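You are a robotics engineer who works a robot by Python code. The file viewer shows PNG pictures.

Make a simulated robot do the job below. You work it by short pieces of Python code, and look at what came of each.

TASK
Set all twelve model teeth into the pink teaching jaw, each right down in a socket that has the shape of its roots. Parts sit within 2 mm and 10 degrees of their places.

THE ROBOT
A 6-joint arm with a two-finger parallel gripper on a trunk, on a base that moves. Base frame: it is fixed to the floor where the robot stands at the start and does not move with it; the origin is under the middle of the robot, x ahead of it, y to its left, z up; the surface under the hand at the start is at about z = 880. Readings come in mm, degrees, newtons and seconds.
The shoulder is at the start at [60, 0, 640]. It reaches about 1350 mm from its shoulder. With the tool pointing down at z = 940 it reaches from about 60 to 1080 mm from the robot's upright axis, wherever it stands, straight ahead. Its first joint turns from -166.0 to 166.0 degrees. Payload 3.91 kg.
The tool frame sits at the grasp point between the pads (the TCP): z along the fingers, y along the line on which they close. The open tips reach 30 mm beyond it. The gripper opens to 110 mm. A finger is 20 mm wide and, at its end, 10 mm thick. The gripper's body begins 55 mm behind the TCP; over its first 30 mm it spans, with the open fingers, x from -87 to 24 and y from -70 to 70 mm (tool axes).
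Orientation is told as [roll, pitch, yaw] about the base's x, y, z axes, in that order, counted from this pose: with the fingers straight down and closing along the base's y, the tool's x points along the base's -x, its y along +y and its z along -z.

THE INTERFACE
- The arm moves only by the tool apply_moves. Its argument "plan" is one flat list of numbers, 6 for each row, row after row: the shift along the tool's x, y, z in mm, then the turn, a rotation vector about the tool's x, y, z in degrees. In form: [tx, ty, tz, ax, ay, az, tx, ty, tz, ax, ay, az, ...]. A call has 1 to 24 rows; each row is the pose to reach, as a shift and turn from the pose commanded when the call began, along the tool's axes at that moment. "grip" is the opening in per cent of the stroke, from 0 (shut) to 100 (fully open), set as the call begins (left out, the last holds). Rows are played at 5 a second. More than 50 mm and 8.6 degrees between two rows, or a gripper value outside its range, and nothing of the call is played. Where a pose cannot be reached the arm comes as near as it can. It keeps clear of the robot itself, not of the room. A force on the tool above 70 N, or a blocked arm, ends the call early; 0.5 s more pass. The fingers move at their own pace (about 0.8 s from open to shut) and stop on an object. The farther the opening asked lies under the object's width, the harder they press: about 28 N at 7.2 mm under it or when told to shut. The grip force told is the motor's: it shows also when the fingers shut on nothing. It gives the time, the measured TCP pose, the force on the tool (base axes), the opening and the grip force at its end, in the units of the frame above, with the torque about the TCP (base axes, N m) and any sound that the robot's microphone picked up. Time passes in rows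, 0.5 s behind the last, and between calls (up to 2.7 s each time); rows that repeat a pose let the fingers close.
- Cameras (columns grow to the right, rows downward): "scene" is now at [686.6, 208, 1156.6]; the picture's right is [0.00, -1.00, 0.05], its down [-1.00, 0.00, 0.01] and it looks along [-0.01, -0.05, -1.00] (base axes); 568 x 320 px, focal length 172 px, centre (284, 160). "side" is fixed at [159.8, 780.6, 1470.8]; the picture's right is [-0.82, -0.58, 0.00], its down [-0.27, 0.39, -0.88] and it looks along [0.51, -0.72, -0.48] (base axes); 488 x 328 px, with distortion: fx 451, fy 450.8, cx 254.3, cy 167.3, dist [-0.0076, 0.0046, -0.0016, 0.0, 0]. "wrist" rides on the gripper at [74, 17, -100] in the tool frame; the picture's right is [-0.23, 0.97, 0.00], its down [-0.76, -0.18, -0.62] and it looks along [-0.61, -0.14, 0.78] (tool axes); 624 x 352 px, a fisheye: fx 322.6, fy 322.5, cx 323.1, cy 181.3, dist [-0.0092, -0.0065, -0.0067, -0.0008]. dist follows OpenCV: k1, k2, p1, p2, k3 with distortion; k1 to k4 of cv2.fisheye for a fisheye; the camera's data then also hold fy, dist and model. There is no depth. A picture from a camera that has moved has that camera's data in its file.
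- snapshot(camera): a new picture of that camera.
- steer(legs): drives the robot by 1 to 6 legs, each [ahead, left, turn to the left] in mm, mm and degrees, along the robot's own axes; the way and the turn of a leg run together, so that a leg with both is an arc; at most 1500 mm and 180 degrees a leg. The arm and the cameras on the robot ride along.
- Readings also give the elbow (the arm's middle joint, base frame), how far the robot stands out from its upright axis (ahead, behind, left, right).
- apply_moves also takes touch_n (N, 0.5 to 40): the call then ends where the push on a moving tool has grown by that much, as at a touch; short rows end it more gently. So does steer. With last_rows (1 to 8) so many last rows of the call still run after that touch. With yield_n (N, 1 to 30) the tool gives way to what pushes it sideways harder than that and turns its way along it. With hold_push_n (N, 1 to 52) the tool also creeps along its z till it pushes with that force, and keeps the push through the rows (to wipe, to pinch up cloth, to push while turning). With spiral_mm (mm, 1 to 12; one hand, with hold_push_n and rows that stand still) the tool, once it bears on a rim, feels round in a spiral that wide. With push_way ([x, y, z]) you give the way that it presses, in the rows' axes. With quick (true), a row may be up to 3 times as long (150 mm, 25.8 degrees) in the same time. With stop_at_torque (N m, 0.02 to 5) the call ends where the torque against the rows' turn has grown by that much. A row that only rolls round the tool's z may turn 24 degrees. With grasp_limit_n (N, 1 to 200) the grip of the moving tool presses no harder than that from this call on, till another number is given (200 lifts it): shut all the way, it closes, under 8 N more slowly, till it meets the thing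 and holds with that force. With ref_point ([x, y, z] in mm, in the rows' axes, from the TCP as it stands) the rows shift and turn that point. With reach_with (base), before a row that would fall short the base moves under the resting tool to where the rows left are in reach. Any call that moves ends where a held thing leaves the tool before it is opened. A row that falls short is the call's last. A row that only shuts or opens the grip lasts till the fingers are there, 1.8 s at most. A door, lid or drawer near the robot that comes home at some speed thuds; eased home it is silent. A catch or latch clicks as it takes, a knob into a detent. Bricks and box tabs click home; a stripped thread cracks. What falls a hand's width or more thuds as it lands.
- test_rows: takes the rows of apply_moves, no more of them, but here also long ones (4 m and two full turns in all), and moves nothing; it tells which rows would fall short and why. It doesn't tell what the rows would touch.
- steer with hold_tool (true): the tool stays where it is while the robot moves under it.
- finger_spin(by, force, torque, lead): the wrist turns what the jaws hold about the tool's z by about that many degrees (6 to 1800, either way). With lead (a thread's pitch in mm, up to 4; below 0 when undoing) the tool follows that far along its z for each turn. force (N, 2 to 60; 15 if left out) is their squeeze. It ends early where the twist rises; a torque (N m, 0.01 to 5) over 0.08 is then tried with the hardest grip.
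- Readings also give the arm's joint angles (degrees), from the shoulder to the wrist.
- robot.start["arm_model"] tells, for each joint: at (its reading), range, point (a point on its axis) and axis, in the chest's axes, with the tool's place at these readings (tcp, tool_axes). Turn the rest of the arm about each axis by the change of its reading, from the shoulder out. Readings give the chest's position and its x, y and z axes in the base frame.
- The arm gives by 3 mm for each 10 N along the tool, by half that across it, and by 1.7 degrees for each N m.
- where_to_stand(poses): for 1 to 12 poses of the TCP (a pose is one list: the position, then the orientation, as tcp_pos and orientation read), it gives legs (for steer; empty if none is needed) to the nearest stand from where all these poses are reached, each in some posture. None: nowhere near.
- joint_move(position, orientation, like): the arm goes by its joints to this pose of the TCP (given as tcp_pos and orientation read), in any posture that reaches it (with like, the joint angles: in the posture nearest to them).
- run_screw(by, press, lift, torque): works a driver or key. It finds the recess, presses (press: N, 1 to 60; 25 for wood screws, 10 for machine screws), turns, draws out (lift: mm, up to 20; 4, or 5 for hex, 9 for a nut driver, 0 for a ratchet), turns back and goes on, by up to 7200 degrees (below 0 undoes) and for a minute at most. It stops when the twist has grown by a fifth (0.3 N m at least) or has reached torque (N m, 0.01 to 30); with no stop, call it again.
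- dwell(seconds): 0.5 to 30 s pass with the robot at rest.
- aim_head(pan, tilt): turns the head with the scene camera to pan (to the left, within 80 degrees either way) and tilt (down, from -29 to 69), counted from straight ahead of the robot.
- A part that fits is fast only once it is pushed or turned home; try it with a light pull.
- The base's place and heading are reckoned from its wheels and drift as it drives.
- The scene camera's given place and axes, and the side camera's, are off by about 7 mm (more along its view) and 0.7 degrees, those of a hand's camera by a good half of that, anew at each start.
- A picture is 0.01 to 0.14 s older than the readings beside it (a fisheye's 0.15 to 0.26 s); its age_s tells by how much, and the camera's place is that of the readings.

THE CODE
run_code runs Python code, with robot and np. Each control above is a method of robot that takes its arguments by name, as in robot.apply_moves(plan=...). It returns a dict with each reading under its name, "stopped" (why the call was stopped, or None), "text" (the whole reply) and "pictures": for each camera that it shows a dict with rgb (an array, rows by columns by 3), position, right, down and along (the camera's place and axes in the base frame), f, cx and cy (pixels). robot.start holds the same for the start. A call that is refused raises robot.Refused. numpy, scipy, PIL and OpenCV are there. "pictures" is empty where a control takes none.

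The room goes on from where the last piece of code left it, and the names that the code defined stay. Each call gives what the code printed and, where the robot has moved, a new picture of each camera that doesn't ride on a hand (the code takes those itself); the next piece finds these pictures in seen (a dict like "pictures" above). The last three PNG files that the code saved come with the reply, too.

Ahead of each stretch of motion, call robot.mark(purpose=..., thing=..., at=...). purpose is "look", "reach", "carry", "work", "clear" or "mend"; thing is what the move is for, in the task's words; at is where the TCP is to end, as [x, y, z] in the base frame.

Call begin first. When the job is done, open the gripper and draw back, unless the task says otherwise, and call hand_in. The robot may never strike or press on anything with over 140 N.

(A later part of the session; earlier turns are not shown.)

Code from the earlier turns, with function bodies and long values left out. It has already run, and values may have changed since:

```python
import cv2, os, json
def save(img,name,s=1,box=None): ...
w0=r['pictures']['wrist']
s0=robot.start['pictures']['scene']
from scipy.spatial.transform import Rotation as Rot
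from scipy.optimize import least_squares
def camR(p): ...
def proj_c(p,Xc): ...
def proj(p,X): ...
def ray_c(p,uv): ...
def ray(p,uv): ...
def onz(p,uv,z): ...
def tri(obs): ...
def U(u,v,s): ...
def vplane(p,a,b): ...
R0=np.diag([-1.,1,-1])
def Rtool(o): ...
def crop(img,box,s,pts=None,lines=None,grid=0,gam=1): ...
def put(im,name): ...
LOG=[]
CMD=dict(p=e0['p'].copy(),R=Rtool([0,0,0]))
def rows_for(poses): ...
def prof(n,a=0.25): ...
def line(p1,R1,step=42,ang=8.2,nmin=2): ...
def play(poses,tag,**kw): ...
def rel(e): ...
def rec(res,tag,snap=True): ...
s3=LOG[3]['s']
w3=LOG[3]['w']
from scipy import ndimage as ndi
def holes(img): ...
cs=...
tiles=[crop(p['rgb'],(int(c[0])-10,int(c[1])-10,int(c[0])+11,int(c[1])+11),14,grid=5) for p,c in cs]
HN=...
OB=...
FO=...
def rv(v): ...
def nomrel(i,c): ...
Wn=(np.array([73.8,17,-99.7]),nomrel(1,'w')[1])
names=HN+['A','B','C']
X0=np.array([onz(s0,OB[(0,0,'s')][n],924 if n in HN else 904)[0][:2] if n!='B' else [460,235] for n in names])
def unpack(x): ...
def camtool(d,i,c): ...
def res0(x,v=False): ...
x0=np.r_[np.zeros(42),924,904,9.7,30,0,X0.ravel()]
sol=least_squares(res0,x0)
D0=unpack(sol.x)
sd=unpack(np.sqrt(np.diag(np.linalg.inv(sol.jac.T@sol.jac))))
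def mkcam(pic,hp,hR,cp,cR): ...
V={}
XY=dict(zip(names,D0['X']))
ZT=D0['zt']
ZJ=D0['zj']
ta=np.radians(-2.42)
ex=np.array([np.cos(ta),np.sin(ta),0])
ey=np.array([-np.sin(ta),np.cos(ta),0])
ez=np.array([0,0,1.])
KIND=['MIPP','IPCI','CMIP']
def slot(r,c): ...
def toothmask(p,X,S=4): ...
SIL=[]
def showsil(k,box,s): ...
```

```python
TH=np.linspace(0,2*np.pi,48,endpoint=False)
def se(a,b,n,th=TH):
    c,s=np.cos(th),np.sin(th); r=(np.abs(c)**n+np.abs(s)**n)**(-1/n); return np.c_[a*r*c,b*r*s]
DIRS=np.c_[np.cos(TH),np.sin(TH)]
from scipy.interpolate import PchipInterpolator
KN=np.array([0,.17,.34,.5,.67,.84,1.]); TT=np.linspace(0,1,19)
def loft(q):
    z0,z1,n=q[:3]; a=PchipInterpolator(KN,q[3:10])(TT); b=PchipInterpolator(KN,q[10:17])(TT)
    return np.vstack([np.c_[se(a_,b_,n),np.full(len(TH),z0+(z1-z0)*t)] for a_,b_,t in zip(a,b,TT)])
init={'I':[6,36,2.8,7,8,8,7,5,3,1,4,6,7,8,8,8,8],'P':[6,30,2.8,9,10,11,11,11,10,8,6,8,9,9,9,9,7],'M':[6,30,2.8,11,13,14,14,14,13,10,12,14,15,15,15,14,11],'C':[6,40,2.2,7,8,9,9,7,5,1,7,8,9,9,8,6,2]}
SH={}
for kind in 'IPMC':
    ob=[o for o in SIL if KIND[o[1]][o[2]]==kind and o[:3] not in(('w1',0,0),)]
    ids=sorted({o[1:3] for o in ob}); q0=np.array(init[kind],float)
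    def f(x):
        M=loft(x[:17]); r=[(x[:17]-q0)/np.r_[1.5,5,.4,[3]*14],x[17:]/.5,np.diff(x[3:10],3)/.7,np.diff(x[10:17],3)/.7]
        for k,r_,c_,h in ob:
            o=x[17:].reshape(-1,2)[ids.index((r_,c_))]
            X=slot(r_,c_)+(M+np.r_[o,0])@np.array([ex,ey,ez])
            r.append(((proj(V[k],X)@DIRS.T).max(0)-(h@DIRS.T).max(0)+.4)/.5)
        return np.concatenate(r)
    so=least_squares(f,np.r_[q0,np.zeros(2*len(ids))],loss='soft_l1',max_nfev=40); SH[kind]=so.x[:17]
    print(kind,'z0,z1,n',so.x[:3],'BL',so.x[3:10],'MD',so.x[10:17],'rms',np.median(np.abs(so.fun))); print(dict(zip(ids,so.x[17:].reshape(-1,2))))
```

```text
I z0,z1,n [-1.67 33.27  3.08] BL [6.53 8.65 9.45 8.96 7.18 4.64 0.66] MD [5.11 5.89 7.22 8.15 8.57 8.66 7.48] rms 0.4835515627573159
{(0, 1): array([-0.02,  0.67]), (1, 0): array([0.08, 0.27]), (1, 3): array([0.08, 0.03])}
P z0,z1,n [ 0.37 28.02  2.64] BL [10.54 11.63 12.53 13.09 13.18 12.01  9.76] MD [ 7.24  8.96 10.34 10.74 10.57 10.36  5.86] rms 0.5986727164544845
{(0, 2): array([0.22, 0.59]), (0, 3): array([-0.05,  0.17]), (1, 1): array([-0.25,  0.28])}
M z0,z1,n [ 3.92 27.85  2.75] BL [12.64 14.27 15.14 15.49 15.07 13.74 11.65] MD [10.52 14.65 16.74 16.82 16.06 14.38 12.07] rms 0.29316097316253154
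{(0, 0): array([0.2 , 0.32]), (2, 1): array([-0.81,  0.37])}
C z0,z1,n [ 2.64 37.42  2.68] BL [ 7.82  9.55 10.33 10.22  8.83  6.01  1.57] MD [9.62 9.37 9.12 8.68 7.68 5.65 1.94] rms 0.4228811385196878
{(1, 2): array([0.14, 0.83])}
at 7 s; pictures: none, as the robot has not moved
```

```python
cur=LOG[1]['p']+D0['st'][1,:3]
goal=slot(0,1)+ey*.4+ez*38.3
OFF=cur-CMD['p']; print(OFF,goal)
robot.mark(purpose='reach',thing='model tooth (incisor)',at=list(goal))
e=play(line(goal-OFF,Rtool([0,0,87.6]),step=22),'at1'); rel(e)
save(e['w']['rgb'],'a.png',2.5); save(e['s']['rgb'],'b.png',3)
```

```text
[-1.01  0.22  1.32] [601.36 141.54 942.77]
4 at1 t 8.0 stop None cmd [602.37 141.32 941.45] tcp [601.8 140.  943. ] [-0.1  0.3 87.7] F [-0.5  0.1 -0.5] T [0.0, -0.03, 0.01] open 36.1 gf 0.1
at1 w in tool [ 73.7128  18.2055 -98.4473] s in tool [-66.5802   0.4268 -29.6498] s in w [ 14.4815  66.7575 141.6511] [  2.244  -88.1425 141.8763] [ 580.5   67.6 1041.8] [604.  206.7 972.3]
at 8 s; pictures: scene, side, a.png, b.png
```

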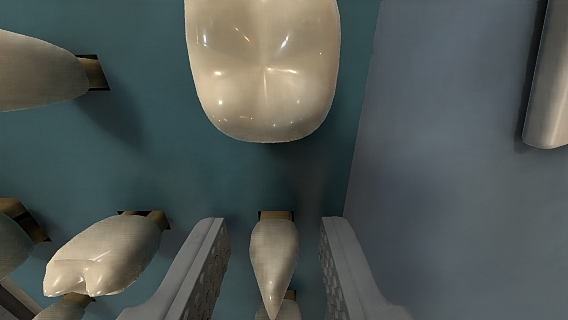

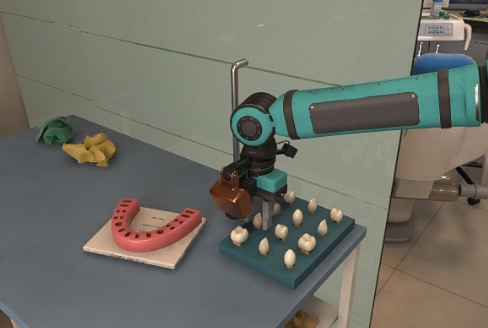

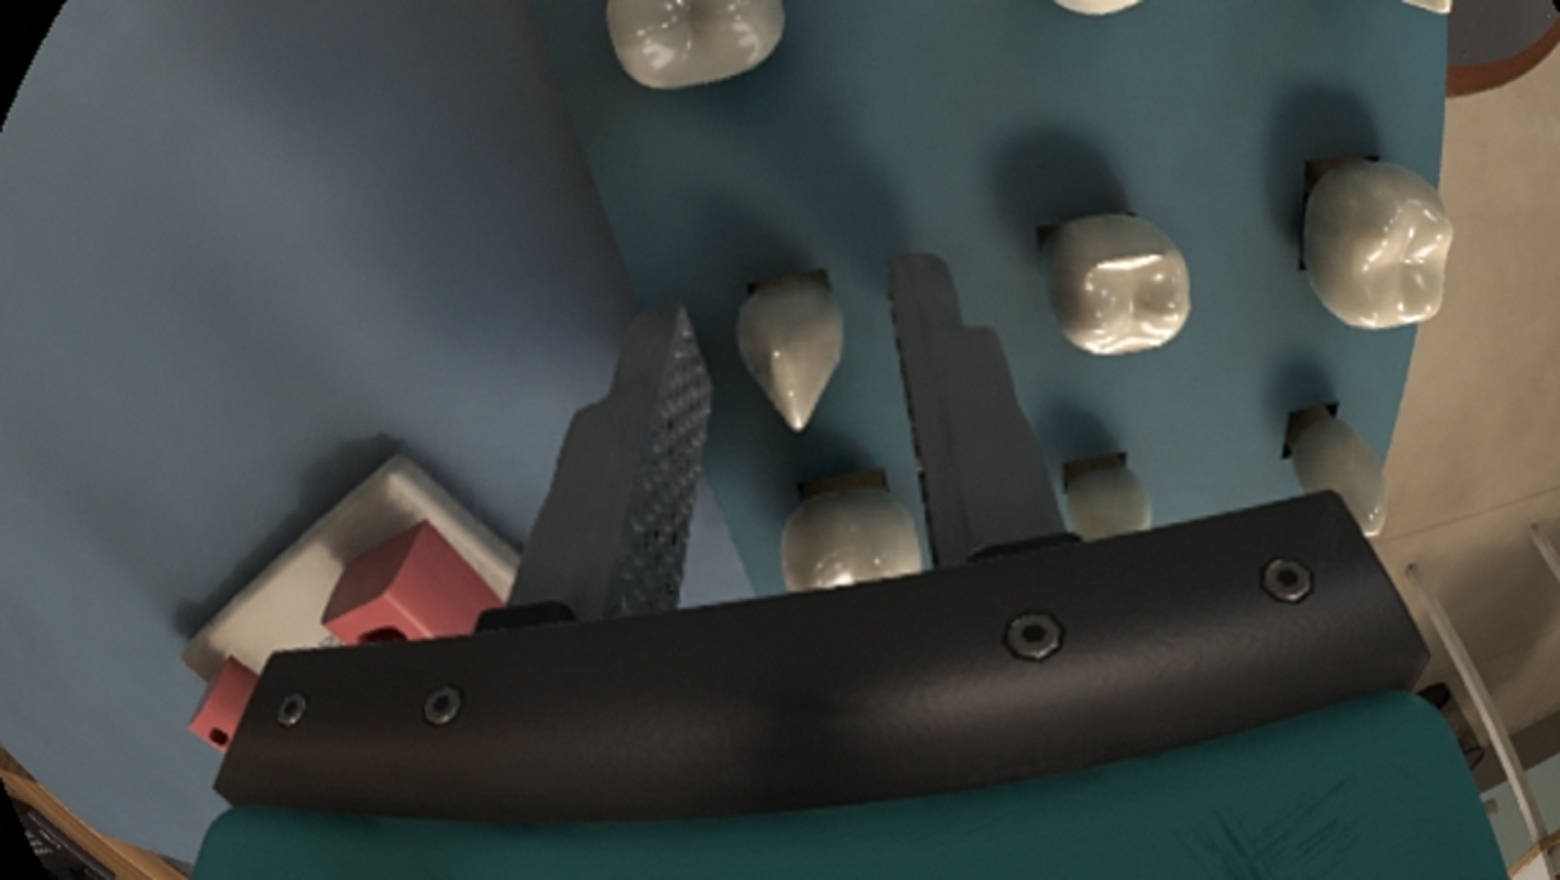

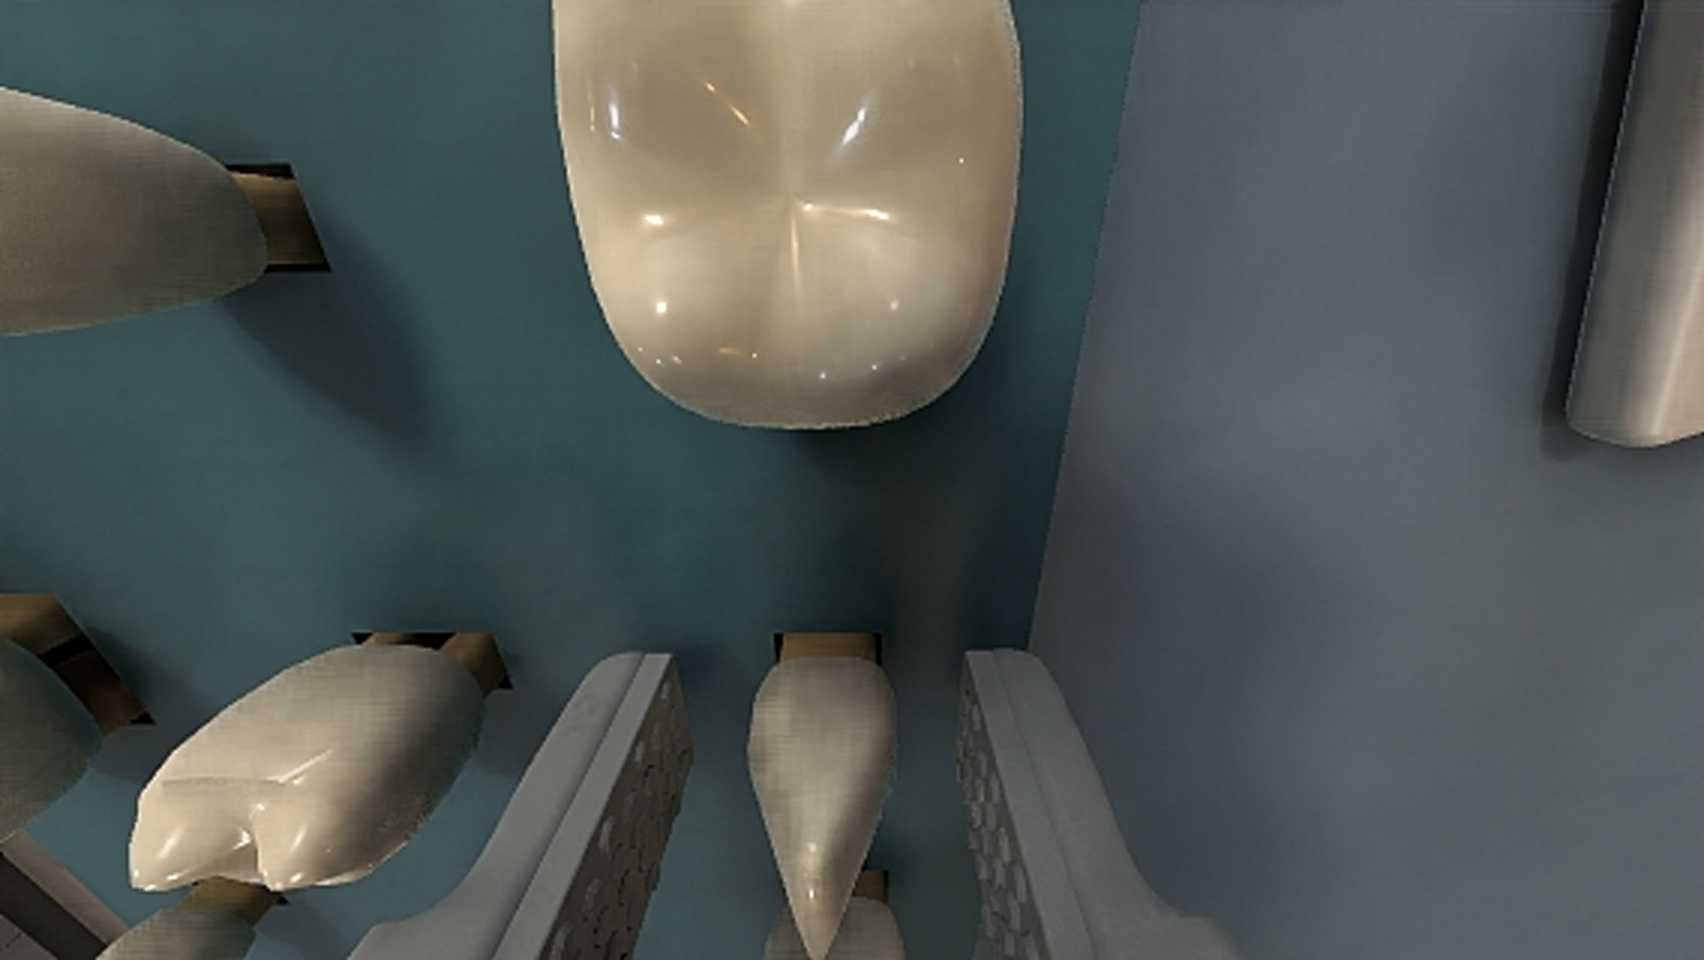

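```python
CT={'s':camtool(D0,3,'s'),'w':camtool(D0,1,'w')}
def tcam(e,c): return mkcam(e[c],np.zeros(3),np.eye(3),*CT[c])
e=LOG[4]; ts,tw=tcam(e,'s'),tcam(e,'w')
for z in (37.5,38.3,39):
    print(z,onz(ts,[U(775,633,3),U(881,633,3),U(289,165,3),U(330,271,3)],z)[:,:2].ravel(),onz(tw,[U(748,285,2.5),U(826,270,2.5)],z)[:,:2].ravel())
def hull(uv):
    h=cv2.convexHull(uv.astype(np.float32))[:,0]; return np.r_[h,h[:1]]
M=loft(SH['I']); Mt=np.c_[M[:,1],M[:,0],38.3-M[:,2]]
put(np.hstack([crop(ts['rgb'],(215,195,335,320),7,lines=[hull(proj(ts,Mt))],grid=10),crop(tw['rgb'],(260,75,380,200),7,lines=[hull(proj(tw,Mt))],grid=10)]),'a.png')
```

```text
37.5 [ -5.99   6.87  -5.89  -8.55 -64.88  50.5  -55.21  50.64] [ 6.56 -7.56  6.27  7.55]
38.3 [ -5.3    7.03  -5.2   -8.6  -64.98  51.26 -55.18  51.4 ] [ 6.19 -7.72  5.89  7.48]
39 [ -4.69   7.17  -4.59  -8.64 -65.07  51.92 -55.16  52.07] [ 5.86 -7.85  5.56  7.42]
at 8 s; pictures: a.png
```

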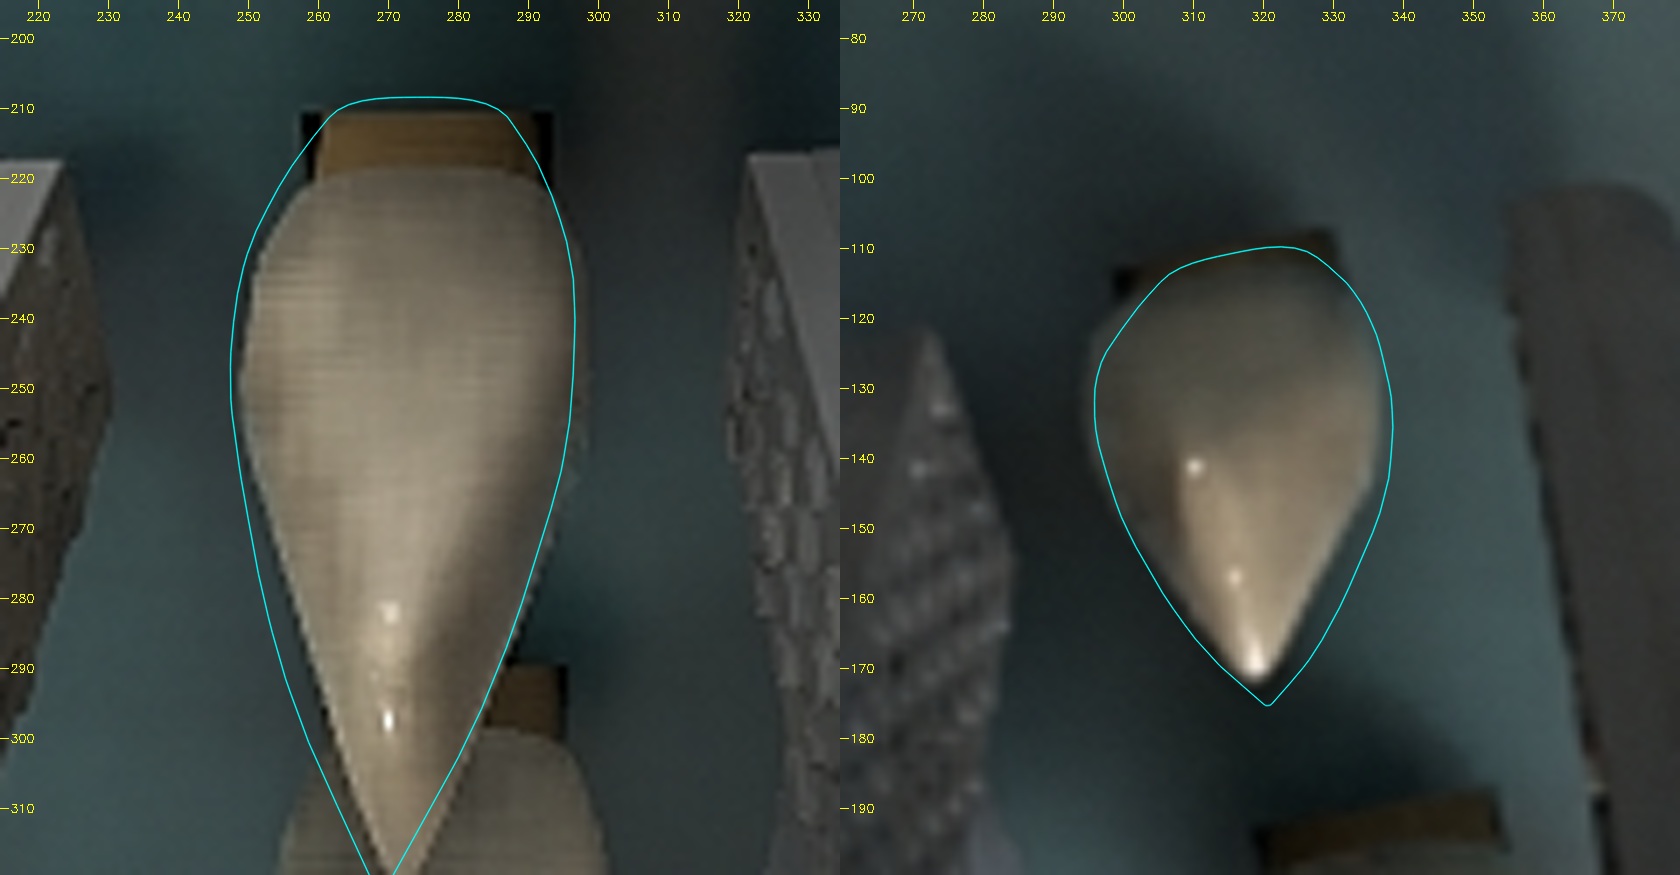

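```python
e=play([(CMD['p'],CMD['R'])],'grip1',grip=0)
if 12<e['open']<21:
    tgt=CMD['p']+ez*58
    robot.mark(purpose='carry',thing='model tooth (incisor)',at=[786,328,956])
    e=play(line(tgt,CMD['R'],step=18),'lift1')
def both(e,lines=lambda c:None,sb=(195,130,355,320),wb=(235,30,395,220),s=5,gam=.8):
    return np.hstack([crop(e['s']['rgb'],sb,s,lines=lines('s'),grid=10,gam=gam),crop(e['w']['rgb'],wb,s,lines=lines('w'),grid=10,gam=gam)])
put(both(LOG[5]),'a.png'); put(both(e),'b.png')
```

```text
5 grip1 t 8.5 stop None cmd [602.37 141.32 941.45] tcp [601.7 140.5 942.8] [-0.1  0.4 87.7] F [0.2 0.5 0.6] T [0.0, -0.03, 0.0] open 16.6 gf 28.1
6 lift1 t 10.0 stop None cmd [602.37 141.32 999.45] tcp [ 601.6  139.4 1000.3] [-0.1  0.3 87.7] F [-0.2  0.4  0.4] T [0.02, 0.01, 0.02] open 16.6 gf 27.8
at 10 s; pictures: scene, side, a.png, b.png
```

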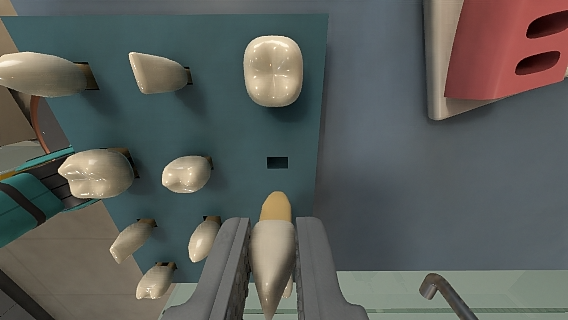

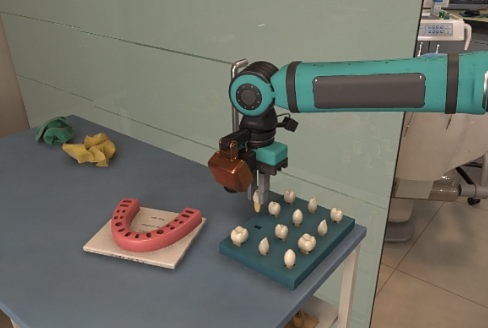

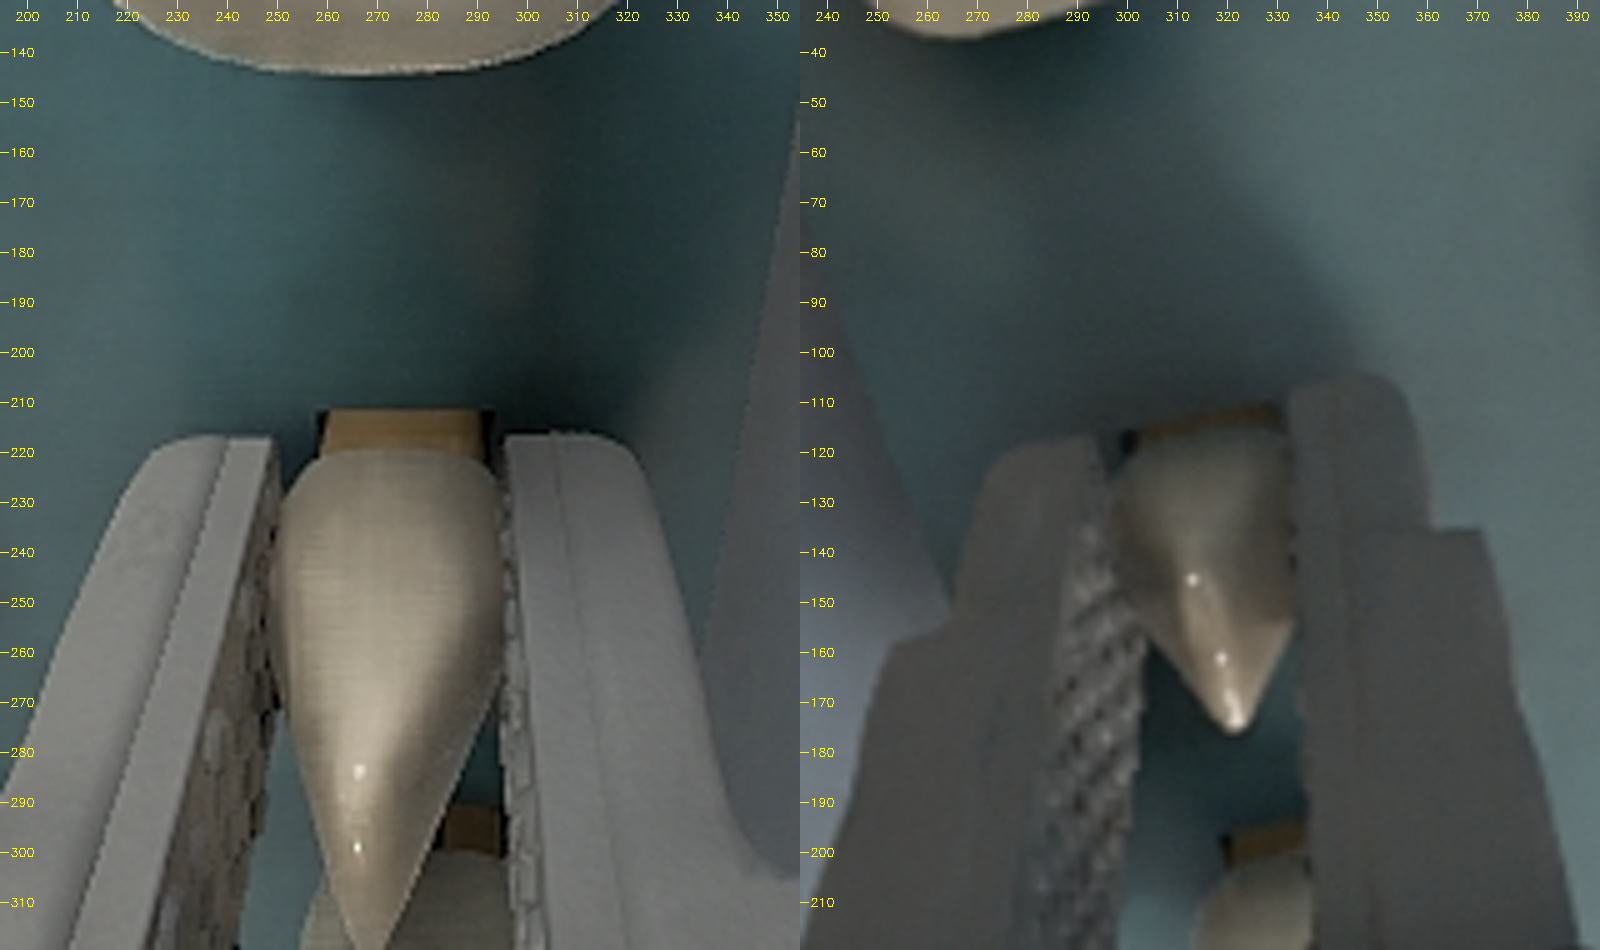

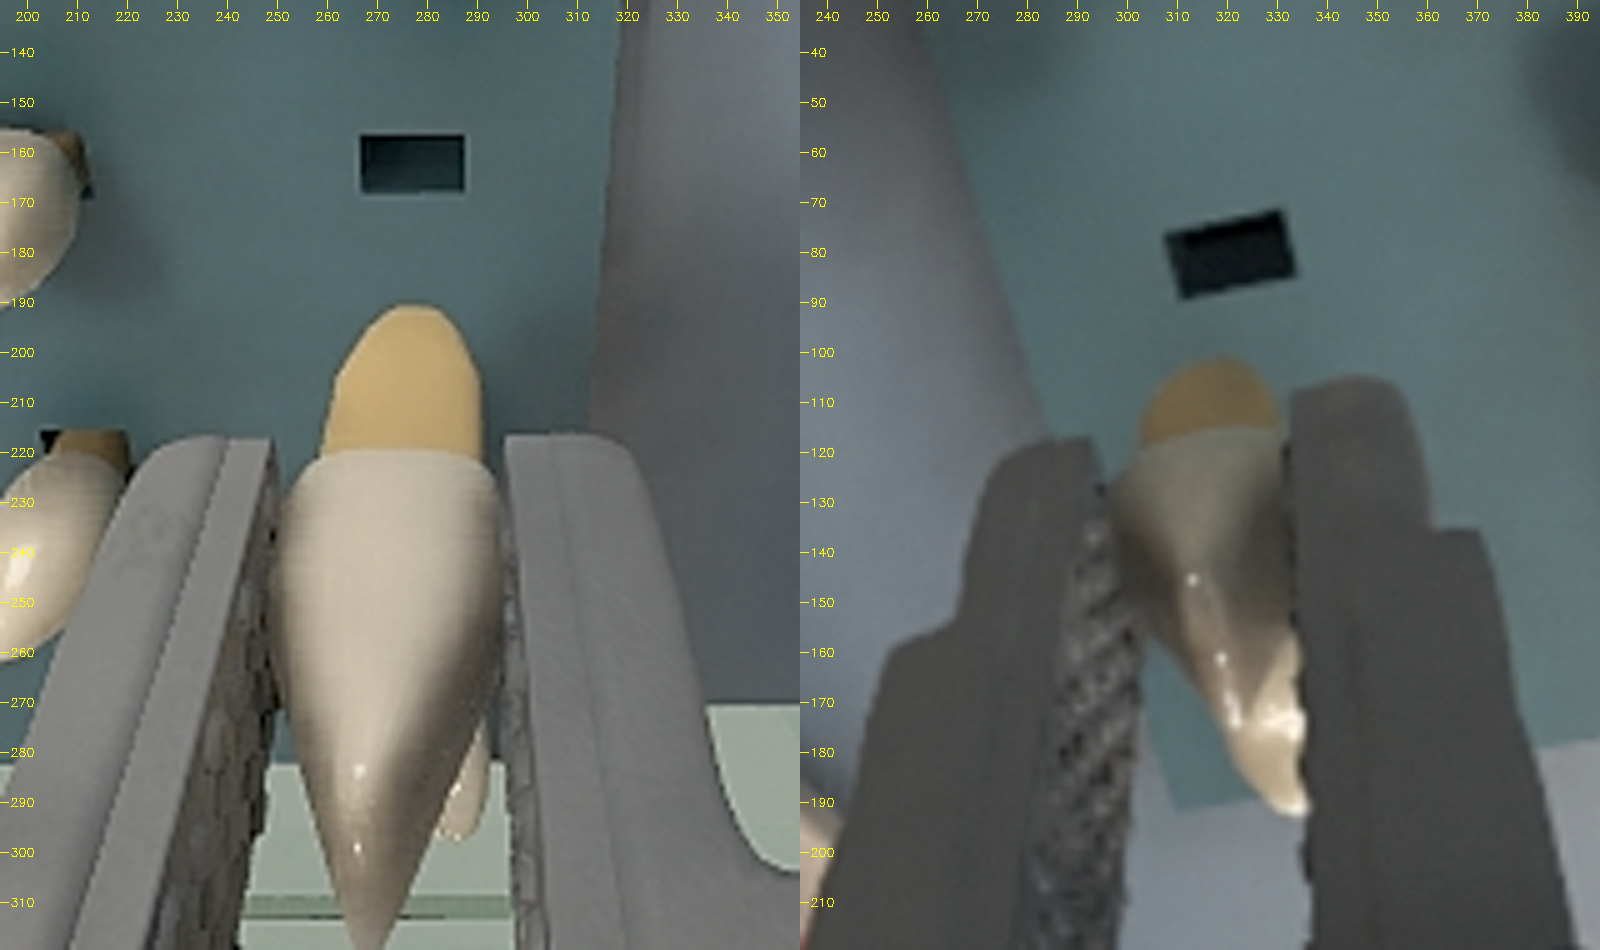

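```python
def resnap(e):
    e['s']=robot.snapshot(camera='scene')['pictures']['scene']; e['w']=robot.snapshot(camera='wrist')['pictures']['wrist']
e=LOG[6]; old=e['w']['rgb'].copy(); olds=e['s']['rgb'].copy(); resnap(e)
def shift(a,b,box):
    x0,y0,x1,y1=box; return cv2.phaseCorrelate(a[y0:y1,x0:x1,1].astype(np.float32),b[y0:y1,x0:x1,1].astype(np.float32),cv2.createHanningWindow((x1-x0,y1-y0),cv2.CV_32F))[0]
print(shift(old,e['w']['rgb'],(380,30,520,120)),shift(olds,e['s']['rgb'],(100,20,320,140)),shift(LOG[1]['w']['rgb'],LOG[3]['w']['rgb'],(380,30,520,120)))
rel(e)
ts,tw=tcam(e,'s'),tcam(e,'w')
print('tip',tri([(ts,(277.3,190.4)),(tw,(317.2,100.6))]))
print('hole',[tri([(ts,a),(tw,b)]) for a,b in (((266.4,156.3),(334,284.8/1-200)),((287.5,156.3),(310.6,89.6)),((287.5,168),(307.2,76.1)),((266.6,167.7),(331,71.2)))])
print('crown base',[(z,onz(ts,(275,219.3),z)[0],onz(tw,(317,116),z)[0]) for z in(32,33,34,35)])
print([tuple(float(v) for v in h) for h in holes(LOG[3]['w']['rgb'])])
print([tuple(float(v) for v in h) for h in holes(e['w']['rgb'])],[tuple(float(v) for v in h) for h in holes(e['s']['rgb'])])
put(crop(seen['side']['rgb'],(235,170,295,240),14,grid=10),'a.png')
save(e['w']['rgb'],'b.png',2.5)
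```

```text
(0.04052170315721071, 0.01879197697791568) (0.510089843821163, 0.0055348270013197975) (-1.388031694526859, 0.4661137654963312)
lift1 w in tool [  73.7413   16.2001 -100.1437] s in tool [-66.5377  -1.1782 -30.9468] s in w [ 14.9761  66.6393 141.7863] [  2.1496 -88.0125 141.8439] [ 582.3   66.9 1100.8] [ 605.4  206.  1030.9]
tip (array([ 0.48, -0.46, 62.11]), [array([0., 0.]), array([ 0., -0.])])
hole [(array([-6.12,  8.75, 96.98]), [array([0.2, 0. ]), array([ 0.3, -0. ])]), (array([-6.  , -6.98, 97.02]), [array([0.1, 0. ]), array([ 0.1, -0. ])]), (array([ 3.81, -6.88, 96.92]), [array([-0.1, -0. ]), array([-0.1,  0. ])]), (array([ 3.54,  8.99, 97.03]), [array([0.4, 0.1]), array([ 0.4, -0. ])])]
crown base [(32, array([-6.27, -0.84, 32.  ]), array([ 6.07,  1.27, 32.  ])), (33, array([-5.32, -0.76, 33.  ]), array([ 5.58,  1.13, 33.  ])), (34, array([-4.36, -0.68, 34.  ]), array([ 5.09,  0.99, 34.  ])), (35, array([-3.41, -0.6 , 35.  ]), array([ 4.59,  0.86, 35.  ]))]
[(610.7, 4.0, 31.0), (531.6, 24.5, 17.0), (191.6, 159.9, 19.0), (182.4, 163.5, 39.0), (165.6, 177.9, 169.0), (172.6, 196.1, 140.0), (184.7, 209.5, 127.0), (129.0, 236.8, 379.0), (203.2, 225.1, 38.0), (193.0, 227.8, 48.0), (102.0, 248.6, 43.0), (113.2, 256.3, 41.0), (616.6, 343.7, 15.0)]
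[(612.2, 4.4, 37.0), (175.9, 180.8, 313.0), (202.8, 173.5, 19.0), (178.4, 203.5, 140.0), (190.5, 216.8, 129.0), (130.5, 240.2, 270.0), (210.5, 232.6, 55.0), (199.3, 234.9, 48.0), (107.4, 255.3, 42.0)] [(547.3, 24.8, 766.0), (537.1, 62.5, 688.0), (444.7, 91.9, 15.0)]
at 10 s; pictures: a.png, b.png
```

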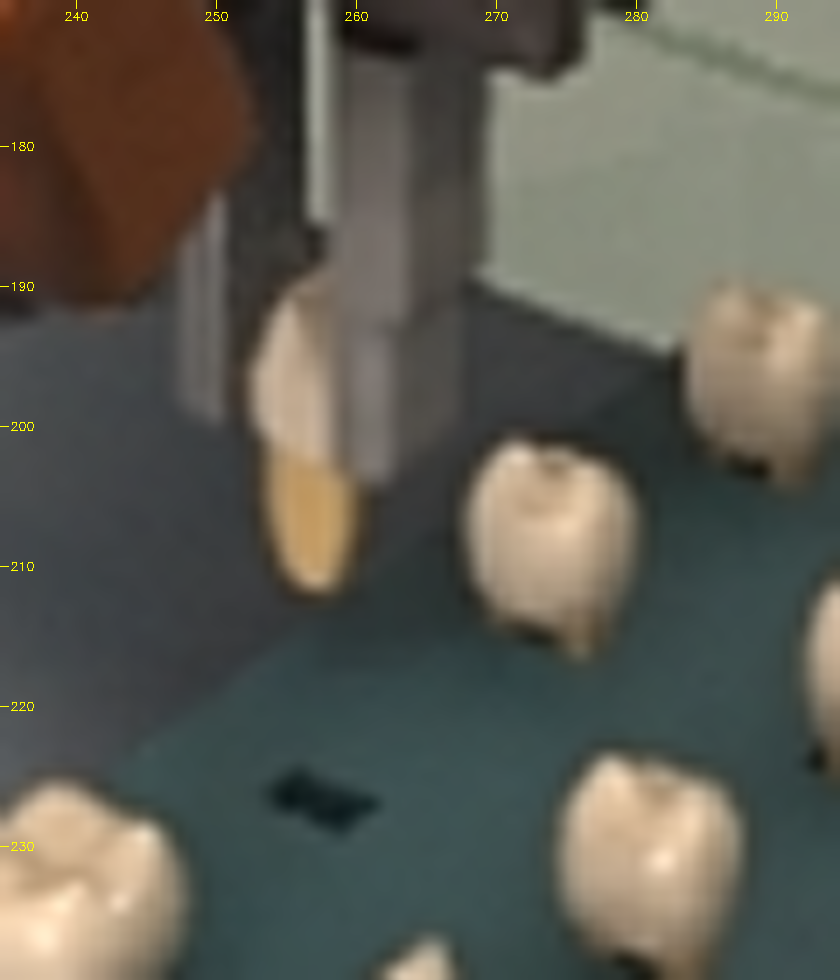

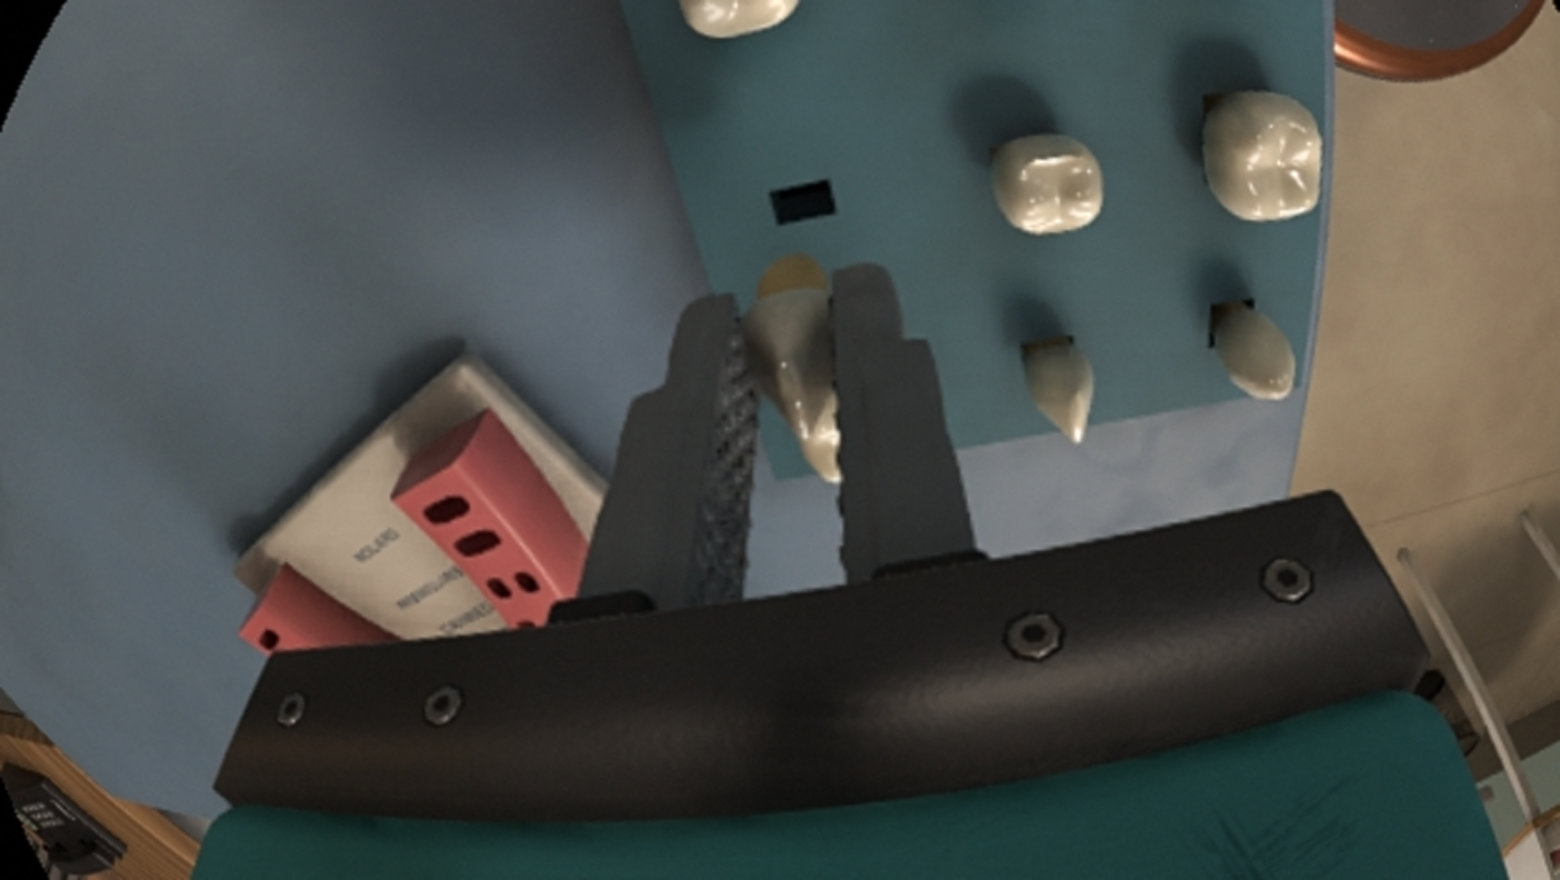

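```python
SN=['Mn','P2n','P1n','Cn','I1','I2','I3','I4','Cf','P1f','P2f','Mf']
def c0(n):
    k=[h for h in HN if h.split('_')[0]==n]; return np.mean([XY[h] for h in k],0)
a0=[10,3,-5,-18,-34,-59,-84,-106,-122,-137,-147,-155]  # direction outer->inner
G=dict(J=np.array([np.r_[c0(n),a] for n,a in zip(SN,a0)]),zj=ZJ,sz=np.array([7.7,4.7,3, 7.6, 4.1,5.4,3,6.2, 9.6,4.6,3,8.2]))
T24=np.linspace(0,2*np.pi,28,endpoint=False)
def outlines(J,zj,sz,th=T24):
    out=[]
    sh={'I':[se(sz[0],sz[1],sz[2],th)],'C':[se(sz[3],sz[3],2,th)],'P':[se(sz[4],sz[5],sz[6],th)+[s*sz[7],0] for s in(-1,1)],'M':[se(sz[8],sz[9],sz[10],th)+[0,s*sz[11]] for s in(-1,1)]}
    for n,(x,y,a) in zip(SN,J):
        c,s=np.cos(np.radians(a)),np.sin(np.radians(a))
        for q in sh[n[0]]: out.append(np.c_[x+c*q[:,0]-s*q[:,1],y+s*q[:,0]+c*q[:,1],np.full(len(th),zj)])
    return np.array(out)
def edges(cam,O,rng=3.):
    img=cam['rgb'].astype(np.float32); H,W=img.shape[:2]
    Xc=(O.reshape(-1,3)-cam['position'])@camR(cam)
    uv=proj_c(cam,Xc).reshape(O.shape[0],-1,2)
    t=np.roll(uv,-1,1)-np.roll(uv,1,1); n=np.stack([t[...,1],-t[...,0]],-1); n/=np.linalg.norm(n,axis=-1,keepdims=True)+1e-9
    n*=np.sign(((uv-uv.mean(1,keepdims=True))*n).sum(-1))[...,None]
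    uv=uv.reshape(-1,2); n=n.reshape(-1,2)
    ok=(Xc[:,2]>10)&(uv[:,0]>4)&(uv[:,0]<W-5)&(uv[:,1]>4)&(uv[:,1]<H-5)
    idx=np.nonzero(ok)[0]
    if len(idx)==0: return idx,np.zeros((0,2)),np.zeros((0,2))
    s=np.arange(-rng-2.5,rng+2.51,.25); P=uv[idx,None]+n[idx,None]*s[None,:,None]
    Rr=ndi.map_coordinates(img[...,0],[P[...,1],P[...,0]],order=1,mode='nearest'); Gg=ndi.map_coordinates(img[...,1],[P[...,1],P[...,0]],order=1,mode='nearest')
    g=ndi.gaussian_filter1d(Rr,2.5,axis=1,order=1); k=g[:,10:-10].argmax(1)+10; ar=np.arange(len(k))
    den=g[ar,k-1]-2*g[ar,k]+g[ar,k+1]; off=np.where(den<0,.5*(g[ar,k-1]-g[ar,k+1])/np.minimum(den,-1e-9),9)
    ro,go,ri,gi=Rr[ar,k+8],Gg[ar,k+8],Rr[ar,k-7],Gg[ar,k-7]
    good=(np.abs(off)<.6)&(ro>1.6*go)&(ro>60)&(ri<.8*ro)&((ri>1.6*gi)|(ri<15))
    q=uv[idx]+n[idx]*(s[k]+off*.25)[:,None]
    return idx[good],q[good],n[idx][good]
WN=np.array([73.7,17.1,-99.5]); SNm=np.array([-66.2,-.4,-30.2])
RW=Rot.from_matrix([nomrel(i,'w')[1] for i in(0,1,4,5,6)]).mean().as_matrix(); RS=Rot.from_matrix([nomrel(i,'s')[1] for i in(3,4,5,6)]).mean().as_matrix()
def fused(e,useS=True):
    Rs=[e['R'],camR(e['w'])@RW.T]+([camR(e['s'])@RS.T] if useS else [])
    R=Rot.from_matrix(Rs).mean().as_matrix()
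    ps=[e['p'],e['w']['position']-R@WN]+([e['s']['position']-R@SNm] if useS else [])
    return np.mean(ps,0),R
CT['a']=camtool(D0,1,'s')
def station(e,pics,pts={},useS=True):
    p,R=fused(e,useS); return dict(p0=p,R0=R,p=p.copy(),R=R.copy(),pics=pics,pts=pts,tag=e['tag'])
sub=lambda k:{n:v for n,v in OB[k].items() if n in 'ABC'}
ST=[station(LOG[0],dict(a=s0,w=w0),dict(a=sub((0,0,'s')),w=sub((0,0,'w'))),False),
    station(LOG[3],dict(a=LOG[1]['s'],s=s3,w=w3),dict(a=sub((1,1,'s')),s=sub((1,3,'s')),w=sub((1,1,'w')))),
    station(LOG[6],dict(s=LOG[6]['s'],w=LOG[6]['w']),dict(s=dict(h1=(266.4,156.3),h2=(287.5,156.3),h3=(287.5,168),h4=(266.6,167.7)),w=dict(h1=(334,84.8),h2=(310.6,89.6),h3=(307.2,76.1),h4=(331,71.2))))]
G['pts']={n:XY[n] for n in 'ABC'}; G['pts'].update({k:slot(0,1)[:2] for k in('h1','h2','h3','h4')}); G['zt']=ZT; G['fg']=np.array([9.63,29.8,.78])
FO2=[(LOG[i][c],LOG[i]['open'],c,sx,sy,uv,sg) for i,c,sx,sy,uv,sg in FO]
def stcam(s,c): return mkcam(s['pics'][c],s['p'],s['R'],*CT[c])
def BA(its=3,rng=3):
    pn=list(G['pts'])
    for it in range(its):
        E=[(i,c,edges(stcam(s,c),outlines(G['J'],G['zj'],G['sz']),rng if it==0 else 1.5)) for i,s in enumerate(ST) for c in s['pics']]
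        def un(x):
            ct={c:(CT[c][0]+x[6*k:6*k+3],CT[c][1]@rv(x[6*k+3:6*k+6])) for k,c in enumerate('wsa')}
            g=dict(J=G['J']+x[18:54].reshape(12,3),zj=G['zj']+x[54],sz=G['sz']+x[55:67],zt=G['zt']+x[67],fg=G['fg']+x[68:71],pts={n:G['pts'][n]+x[73+2*k:75+2*k] for k,n in enumerate(pn)},eb=x[71:73])
            o=73+2*len(pn); st=[(s['p']+x[o+6*k:o+6*k+3],s['R']@rv(x[o+6*k+3:o+6*k+6])) for k,s in enumerate(ST)]
            return ct,g,st
        def f(x,v=False):
            ct,g,st=un(x); O=outlines(g['J'],g['zj'],g['sz']).reshape(-1,3)
            r=[(ct['w'][0]-WN)/3.5,Rot.from_matrix(RW.T@ct['w'][1]).as_rotvec(degrees=True)/.4,(g['fg']-[9.7,30,0])/.5,x[[18+3*3+2,18+8*3+2]],g['eb']/.3]
            pa,Ra=nomrel(1,'s')
            r+=[(Ra.T@(ct['a'][0]-pa)-RS.T@(ct['s'][0]-SNm))/1.,(Rot.from_matrix(Ra.T@ct['a'][1]).as_rotvec(degrees=True)-Rot.from_matrix(RS.T@ct['s'][1]).as_rotvec(degrees=True))/.15]
            for s,(p,R) in zip(ST,st):
                r+=[(p-s['p0'])/.45,Rot.from_matrix(s['R0'].T@R).as_rotvec(degrees=True)/.09]
                for c,ob in s['pts'].items():
                    X=np.array([np.r_[g['pts'][n],g['zt']] for n in ob]); r.append((proj_c(s['pics'][c],((X-p)@R-ct[c][0])@ct[c][1])-np.array(list(ob.values()))).ravel()/.25)
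            for i,c,(idx,q,n) in E:
                if len(idx)==0: continue
                p,R=st[i]; d=((proj_c(ST[i]['pics'][c],((O[idx]-p)@R-ct[c][0])@ct[c][1])-q)*n).sum(1)+g['eb'][int(c=='w')]
                r.append(d/np.sqrt(1+(d/.5)**2)**.5/.4)
                if v: print(ST[i]['tag'],c,len(idx),round(float(np.median(np.abs(d))),2),end=' | ')
            for pic,op,c,sx,sy,uv,sg in FO2:
                X=np.array([sx*g['fg'][0],sy*(op/2+g['fg'][2]),g['fg'][1]]); r.append((proj_c(pic,(X-ct[c][0])@ct[c][1])[0]-uv)/sg)
            return np.concatenate(r)
        so=least_squares(f,np.zeros(73+2*len(pn)+6*len(ST)),method='lm',max_nfev=1200)
        if it==its-1: f(so.x,True); print()
        ct,g,st=un(so.x); CT.update(ct); G.update(g)
        for s,(p,R) in zip(ST,st): s['p'],s['R']=p,R
    for s in ST: print(s['tag'],s['p'],s['p']-s['p0'],Rot.from_matrix(s['R']@R0).as_euler('xyz',degrees=True))
    print({k:v for k,v in G.items() if k!='J'}); print({n:j for n,j in zip(SN,G['J'])}); print({c:CT[c][0] for c in CT})
import time; t=time.time(); BA(); print(time.time()-t)
O=outlines(G['J'],G['zj'],G['sz']); c=stcam(ST[0],'a')
put(crop(c['rgb'],(160,0,300,140),8,lines=[proj(c,np.r_[o,o[:1]]) for o in O]),'a.png')
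```

```text
start a 487 0.08 | start w 336 0.12 | aim2 a 280 0.1 | aim2 s 54 0.08 | aim2 w 143 0.11 | lift1 s 47 0.06 | lift1 w 146 0.1 | 
start [ 577.55  212.87 1125.02] [ 0.19 -0.12 -0.34] [-0.01 -0.06  0.01]
aim2 [ 598.88  142.59 1006.02] [-0.25 -0.33  0.21] [ 0.16  0.13 88.6 ]
lift1 [ 602.22  139.94 1000.9 ] [0.06 0.45 0.13] [-0.08  0.28 87.66]
{'zj': np.float64(921.7083773981028), 'sz': array([ 7.75,  4.88,  3.03,  7.59,  4.09,  5.4 ,  2.94,  6.2 , 10.1 ,  4.62,  3.11,  8.2 ]), 'pts': {'A': array([635.53, 229.34]), 'B': array([455.59, 237.23]), 'C': array([625.13, -10.27]), 'h1': array([594.03, 146.09]), 'h2': array([609.77, 145.33]), 'h3': array([609.25, 135.51]), 'h4': array([593.41, 136.41])}, 'zt': np.float64(903.4405394334137), 'fg': array([ 9.65, 30.07,  0.85]), 'eb': array([-0.29, -0.45])}
{'Mn': array([737.72, 207.01,  10.03]), 'P2n': array([734.25, 236.97,   2.56]), 'P1n': array([734.72, 261.17,  -5.65]), 'Cn': array([739.78, 285.5 , -18.  ]), 'I1': array([750.47, 306.43, -36.29]), 'I2': array([766.42, 320.81, -59.75]), 'I3': array([786.8 , 327.57, -83.76]), 'I4': array([ 808.1 ,  325.74, -106.44]), 'Cf': array([ 829.17,  315.49, -122.  ]), 'P1f': array([ 847.94,  299.08, -137.16]), 'P2f': array([ 862.89,  280.1 , -146.33]), 'Mf': array([ 878.17,  254.  , -152.59])}
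{'s': array([-57.14,  -5.02, -21.32]), 'w': array([  71.73,   19.71, -100.19]), 'a': array([-104.03,  -10.23,  -19.97])}
4.0310657024383545
at 10 s; pictures: a.png
```

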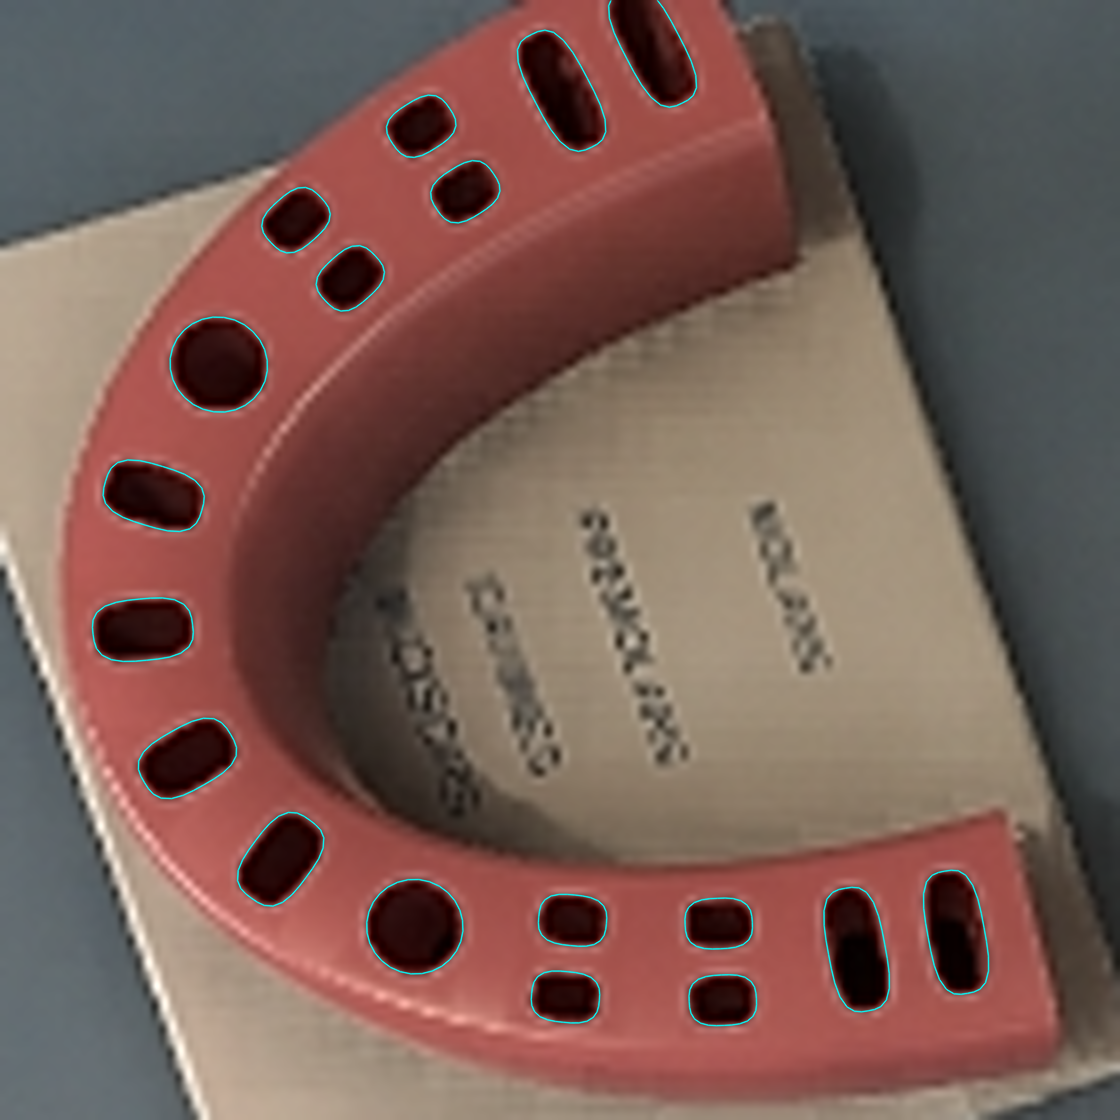

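```python
PSI=dict(Mn=99.9,P2n=92.9,P1n=84.3,Cn=71.7,I1=53.6,I2=30.5,I3=6.5,I4=163.4,Cf=145.3,P1f=132.7,P2f=124.1,Mf=117.1)
def sock(n): return np.r_[G['J'][SN.index(n),:2],G['zj']]
_t=np.linspace(0,1,2001)
def S(u,a=.3):
    v=np.minimum(1,np.minimum(_t,1-_t)/a); s=np.cumsum(v); s=(s-s[0])/(s[-1]-s[0]); return np.interp(u,_t,s)
def arc(p1,R1,ztop,lead,tail,nu=None,nd=None):
    # rise, travel and sink blended; 'lead' rows pass before the travel starts, 'tail' rows after it ends
    p0,Ra=CMD['p'],CMD['R']; p1=np.array(p1,float); w=Rot.from_matrix(Ra.T@R1).as_rotvec()
    nh=int(np.ceil(max(np.linalg.norm((p1-p0)[:2])/44,np.degrees(np.linalg.norm(w))/8.3)/.75)); nh=max(nh,4)
    nu=nu or max(3,int(np.ceil((ztop-p0[2])/24/.7))); nd=nd or max(3,int(np.ceil((ztop-p1[2])/20/.7)))
    N=lead+nh+tail; out=[]
    for k in range(1,N+1):
        h=S((k-lead)/nh,.25); p=p0+(p1-p0)*h
        p[2]=p0[2]+(ztop-p0[2])*S(k/nu)-(ztop-p1[2])*S((k-(N-nd))/nd)
        out.append((p,Ra@Rot.from_rotvec(w*h).as_matrix()))
    return out
def locate(e,add=True,v=True):
    s=station(e,dict(s=e['s'],w=e['w'])); O=outlines(G['J'],G['zj'],G['sz']); Of=O.reshape(-1,3)
    for rng in(5,2.5,1.5):
        E={c:edges(stcam(s,c),O,rng) for c in 'sw'}
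        def f(x,v=False):
            p=s['p']+x[:3]; R=s['R']@rv(x[3:]); r=[(p-s['p0'])/1.,Rot.from_matrix(s['R0'].T@R).as_rotvec(degrees=True)/[.12,.12,.5]]
            for c,(idx,q,n) in E.items():
                if len(idx)==0: continue
                d=((proj_c(e[c],((Of[idx]-p)@R-CT[c][0])@CT[c][1])-q)*n).sum(1)+G['eb'][int(c=='w')]; r.append(d/.4)
                if v: print(c,len(idx),round(float(np.median(np.abs(d))),2),end=' | ')
            return np.concatenate(r)
        so=least_squares(f,np.zeros(6),loss='cauchy' if rng<3 else 'soft_l1')
        if rng==1.5 and v: f(so.x,True)
        s['p']=s['p']+so.x[:3]; s['R']=s['R']@rv(so.x[3:])
    if v: print('seen pose',s['p'],Rot.from_matrix(s['R']@R0).as_euler('xyz',degrees=True),'minus read',s['p']-s['p0'],'minus cmd',s['p']-e['cmd'][0])
    if add: ST.append(s)
    e['st']=s; return s
tip=np.array([.4,-.45,59]); R1=Rtool([0,0,PSI['I3']])
goal=sock('I3')+ez*5-R1@tip
OFF=np.array([-.5,-.6,1.2])
ps=arc(goal-OFF,R1,1012,0,2,nd=5); print(np.array([p for p,R in ps])); print(robot.test_rows(plan=rows_for(ps))['text'])
robot.mark(purpose='carry',thing='model tooth (incisor)',at=list(sock('I3')+ez*33))
e=play(ps,'pre_I3')
```

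```text
[[ 604.91  143.89 1002.74]
 [ 612.49  151.55 1008.72]
 [ 625.11  164.31 1012.  ]
 [ 642.14  181.53 1012.  ]
 [ 659.78  199.37 1012.  ]
 [ 677.42  217.21 1012.  ]
 [ 695.07  235.05 1012.  ]
 [ 712.71  252.89 1012.  ]
 [ 730.36  270.74 1012.  ]
 [ 748.    288.58 1012.  ]
 [ 765.01  305.77 1012.  ]
 [ 777.6   318.5  1009.38]
 [ 785.14  326.13 1002.17]
 [ 787.64  328.66  994.32]
 [ 787.64  328.66  987.12]
 [ 787.64  328.66  984.51]]
every row is in reach
7 pre_I3 t 14.2 stop None cmd [787.64 328.66 984.51] tcp [787.4 328.3 985.4] [-0.2  0.2  6.5] F [0.4 0.9 0.4] T [0.02, -0.01, 0.03] open 16.6 gf 27.5
at 14 s; pictures: scene, side
```

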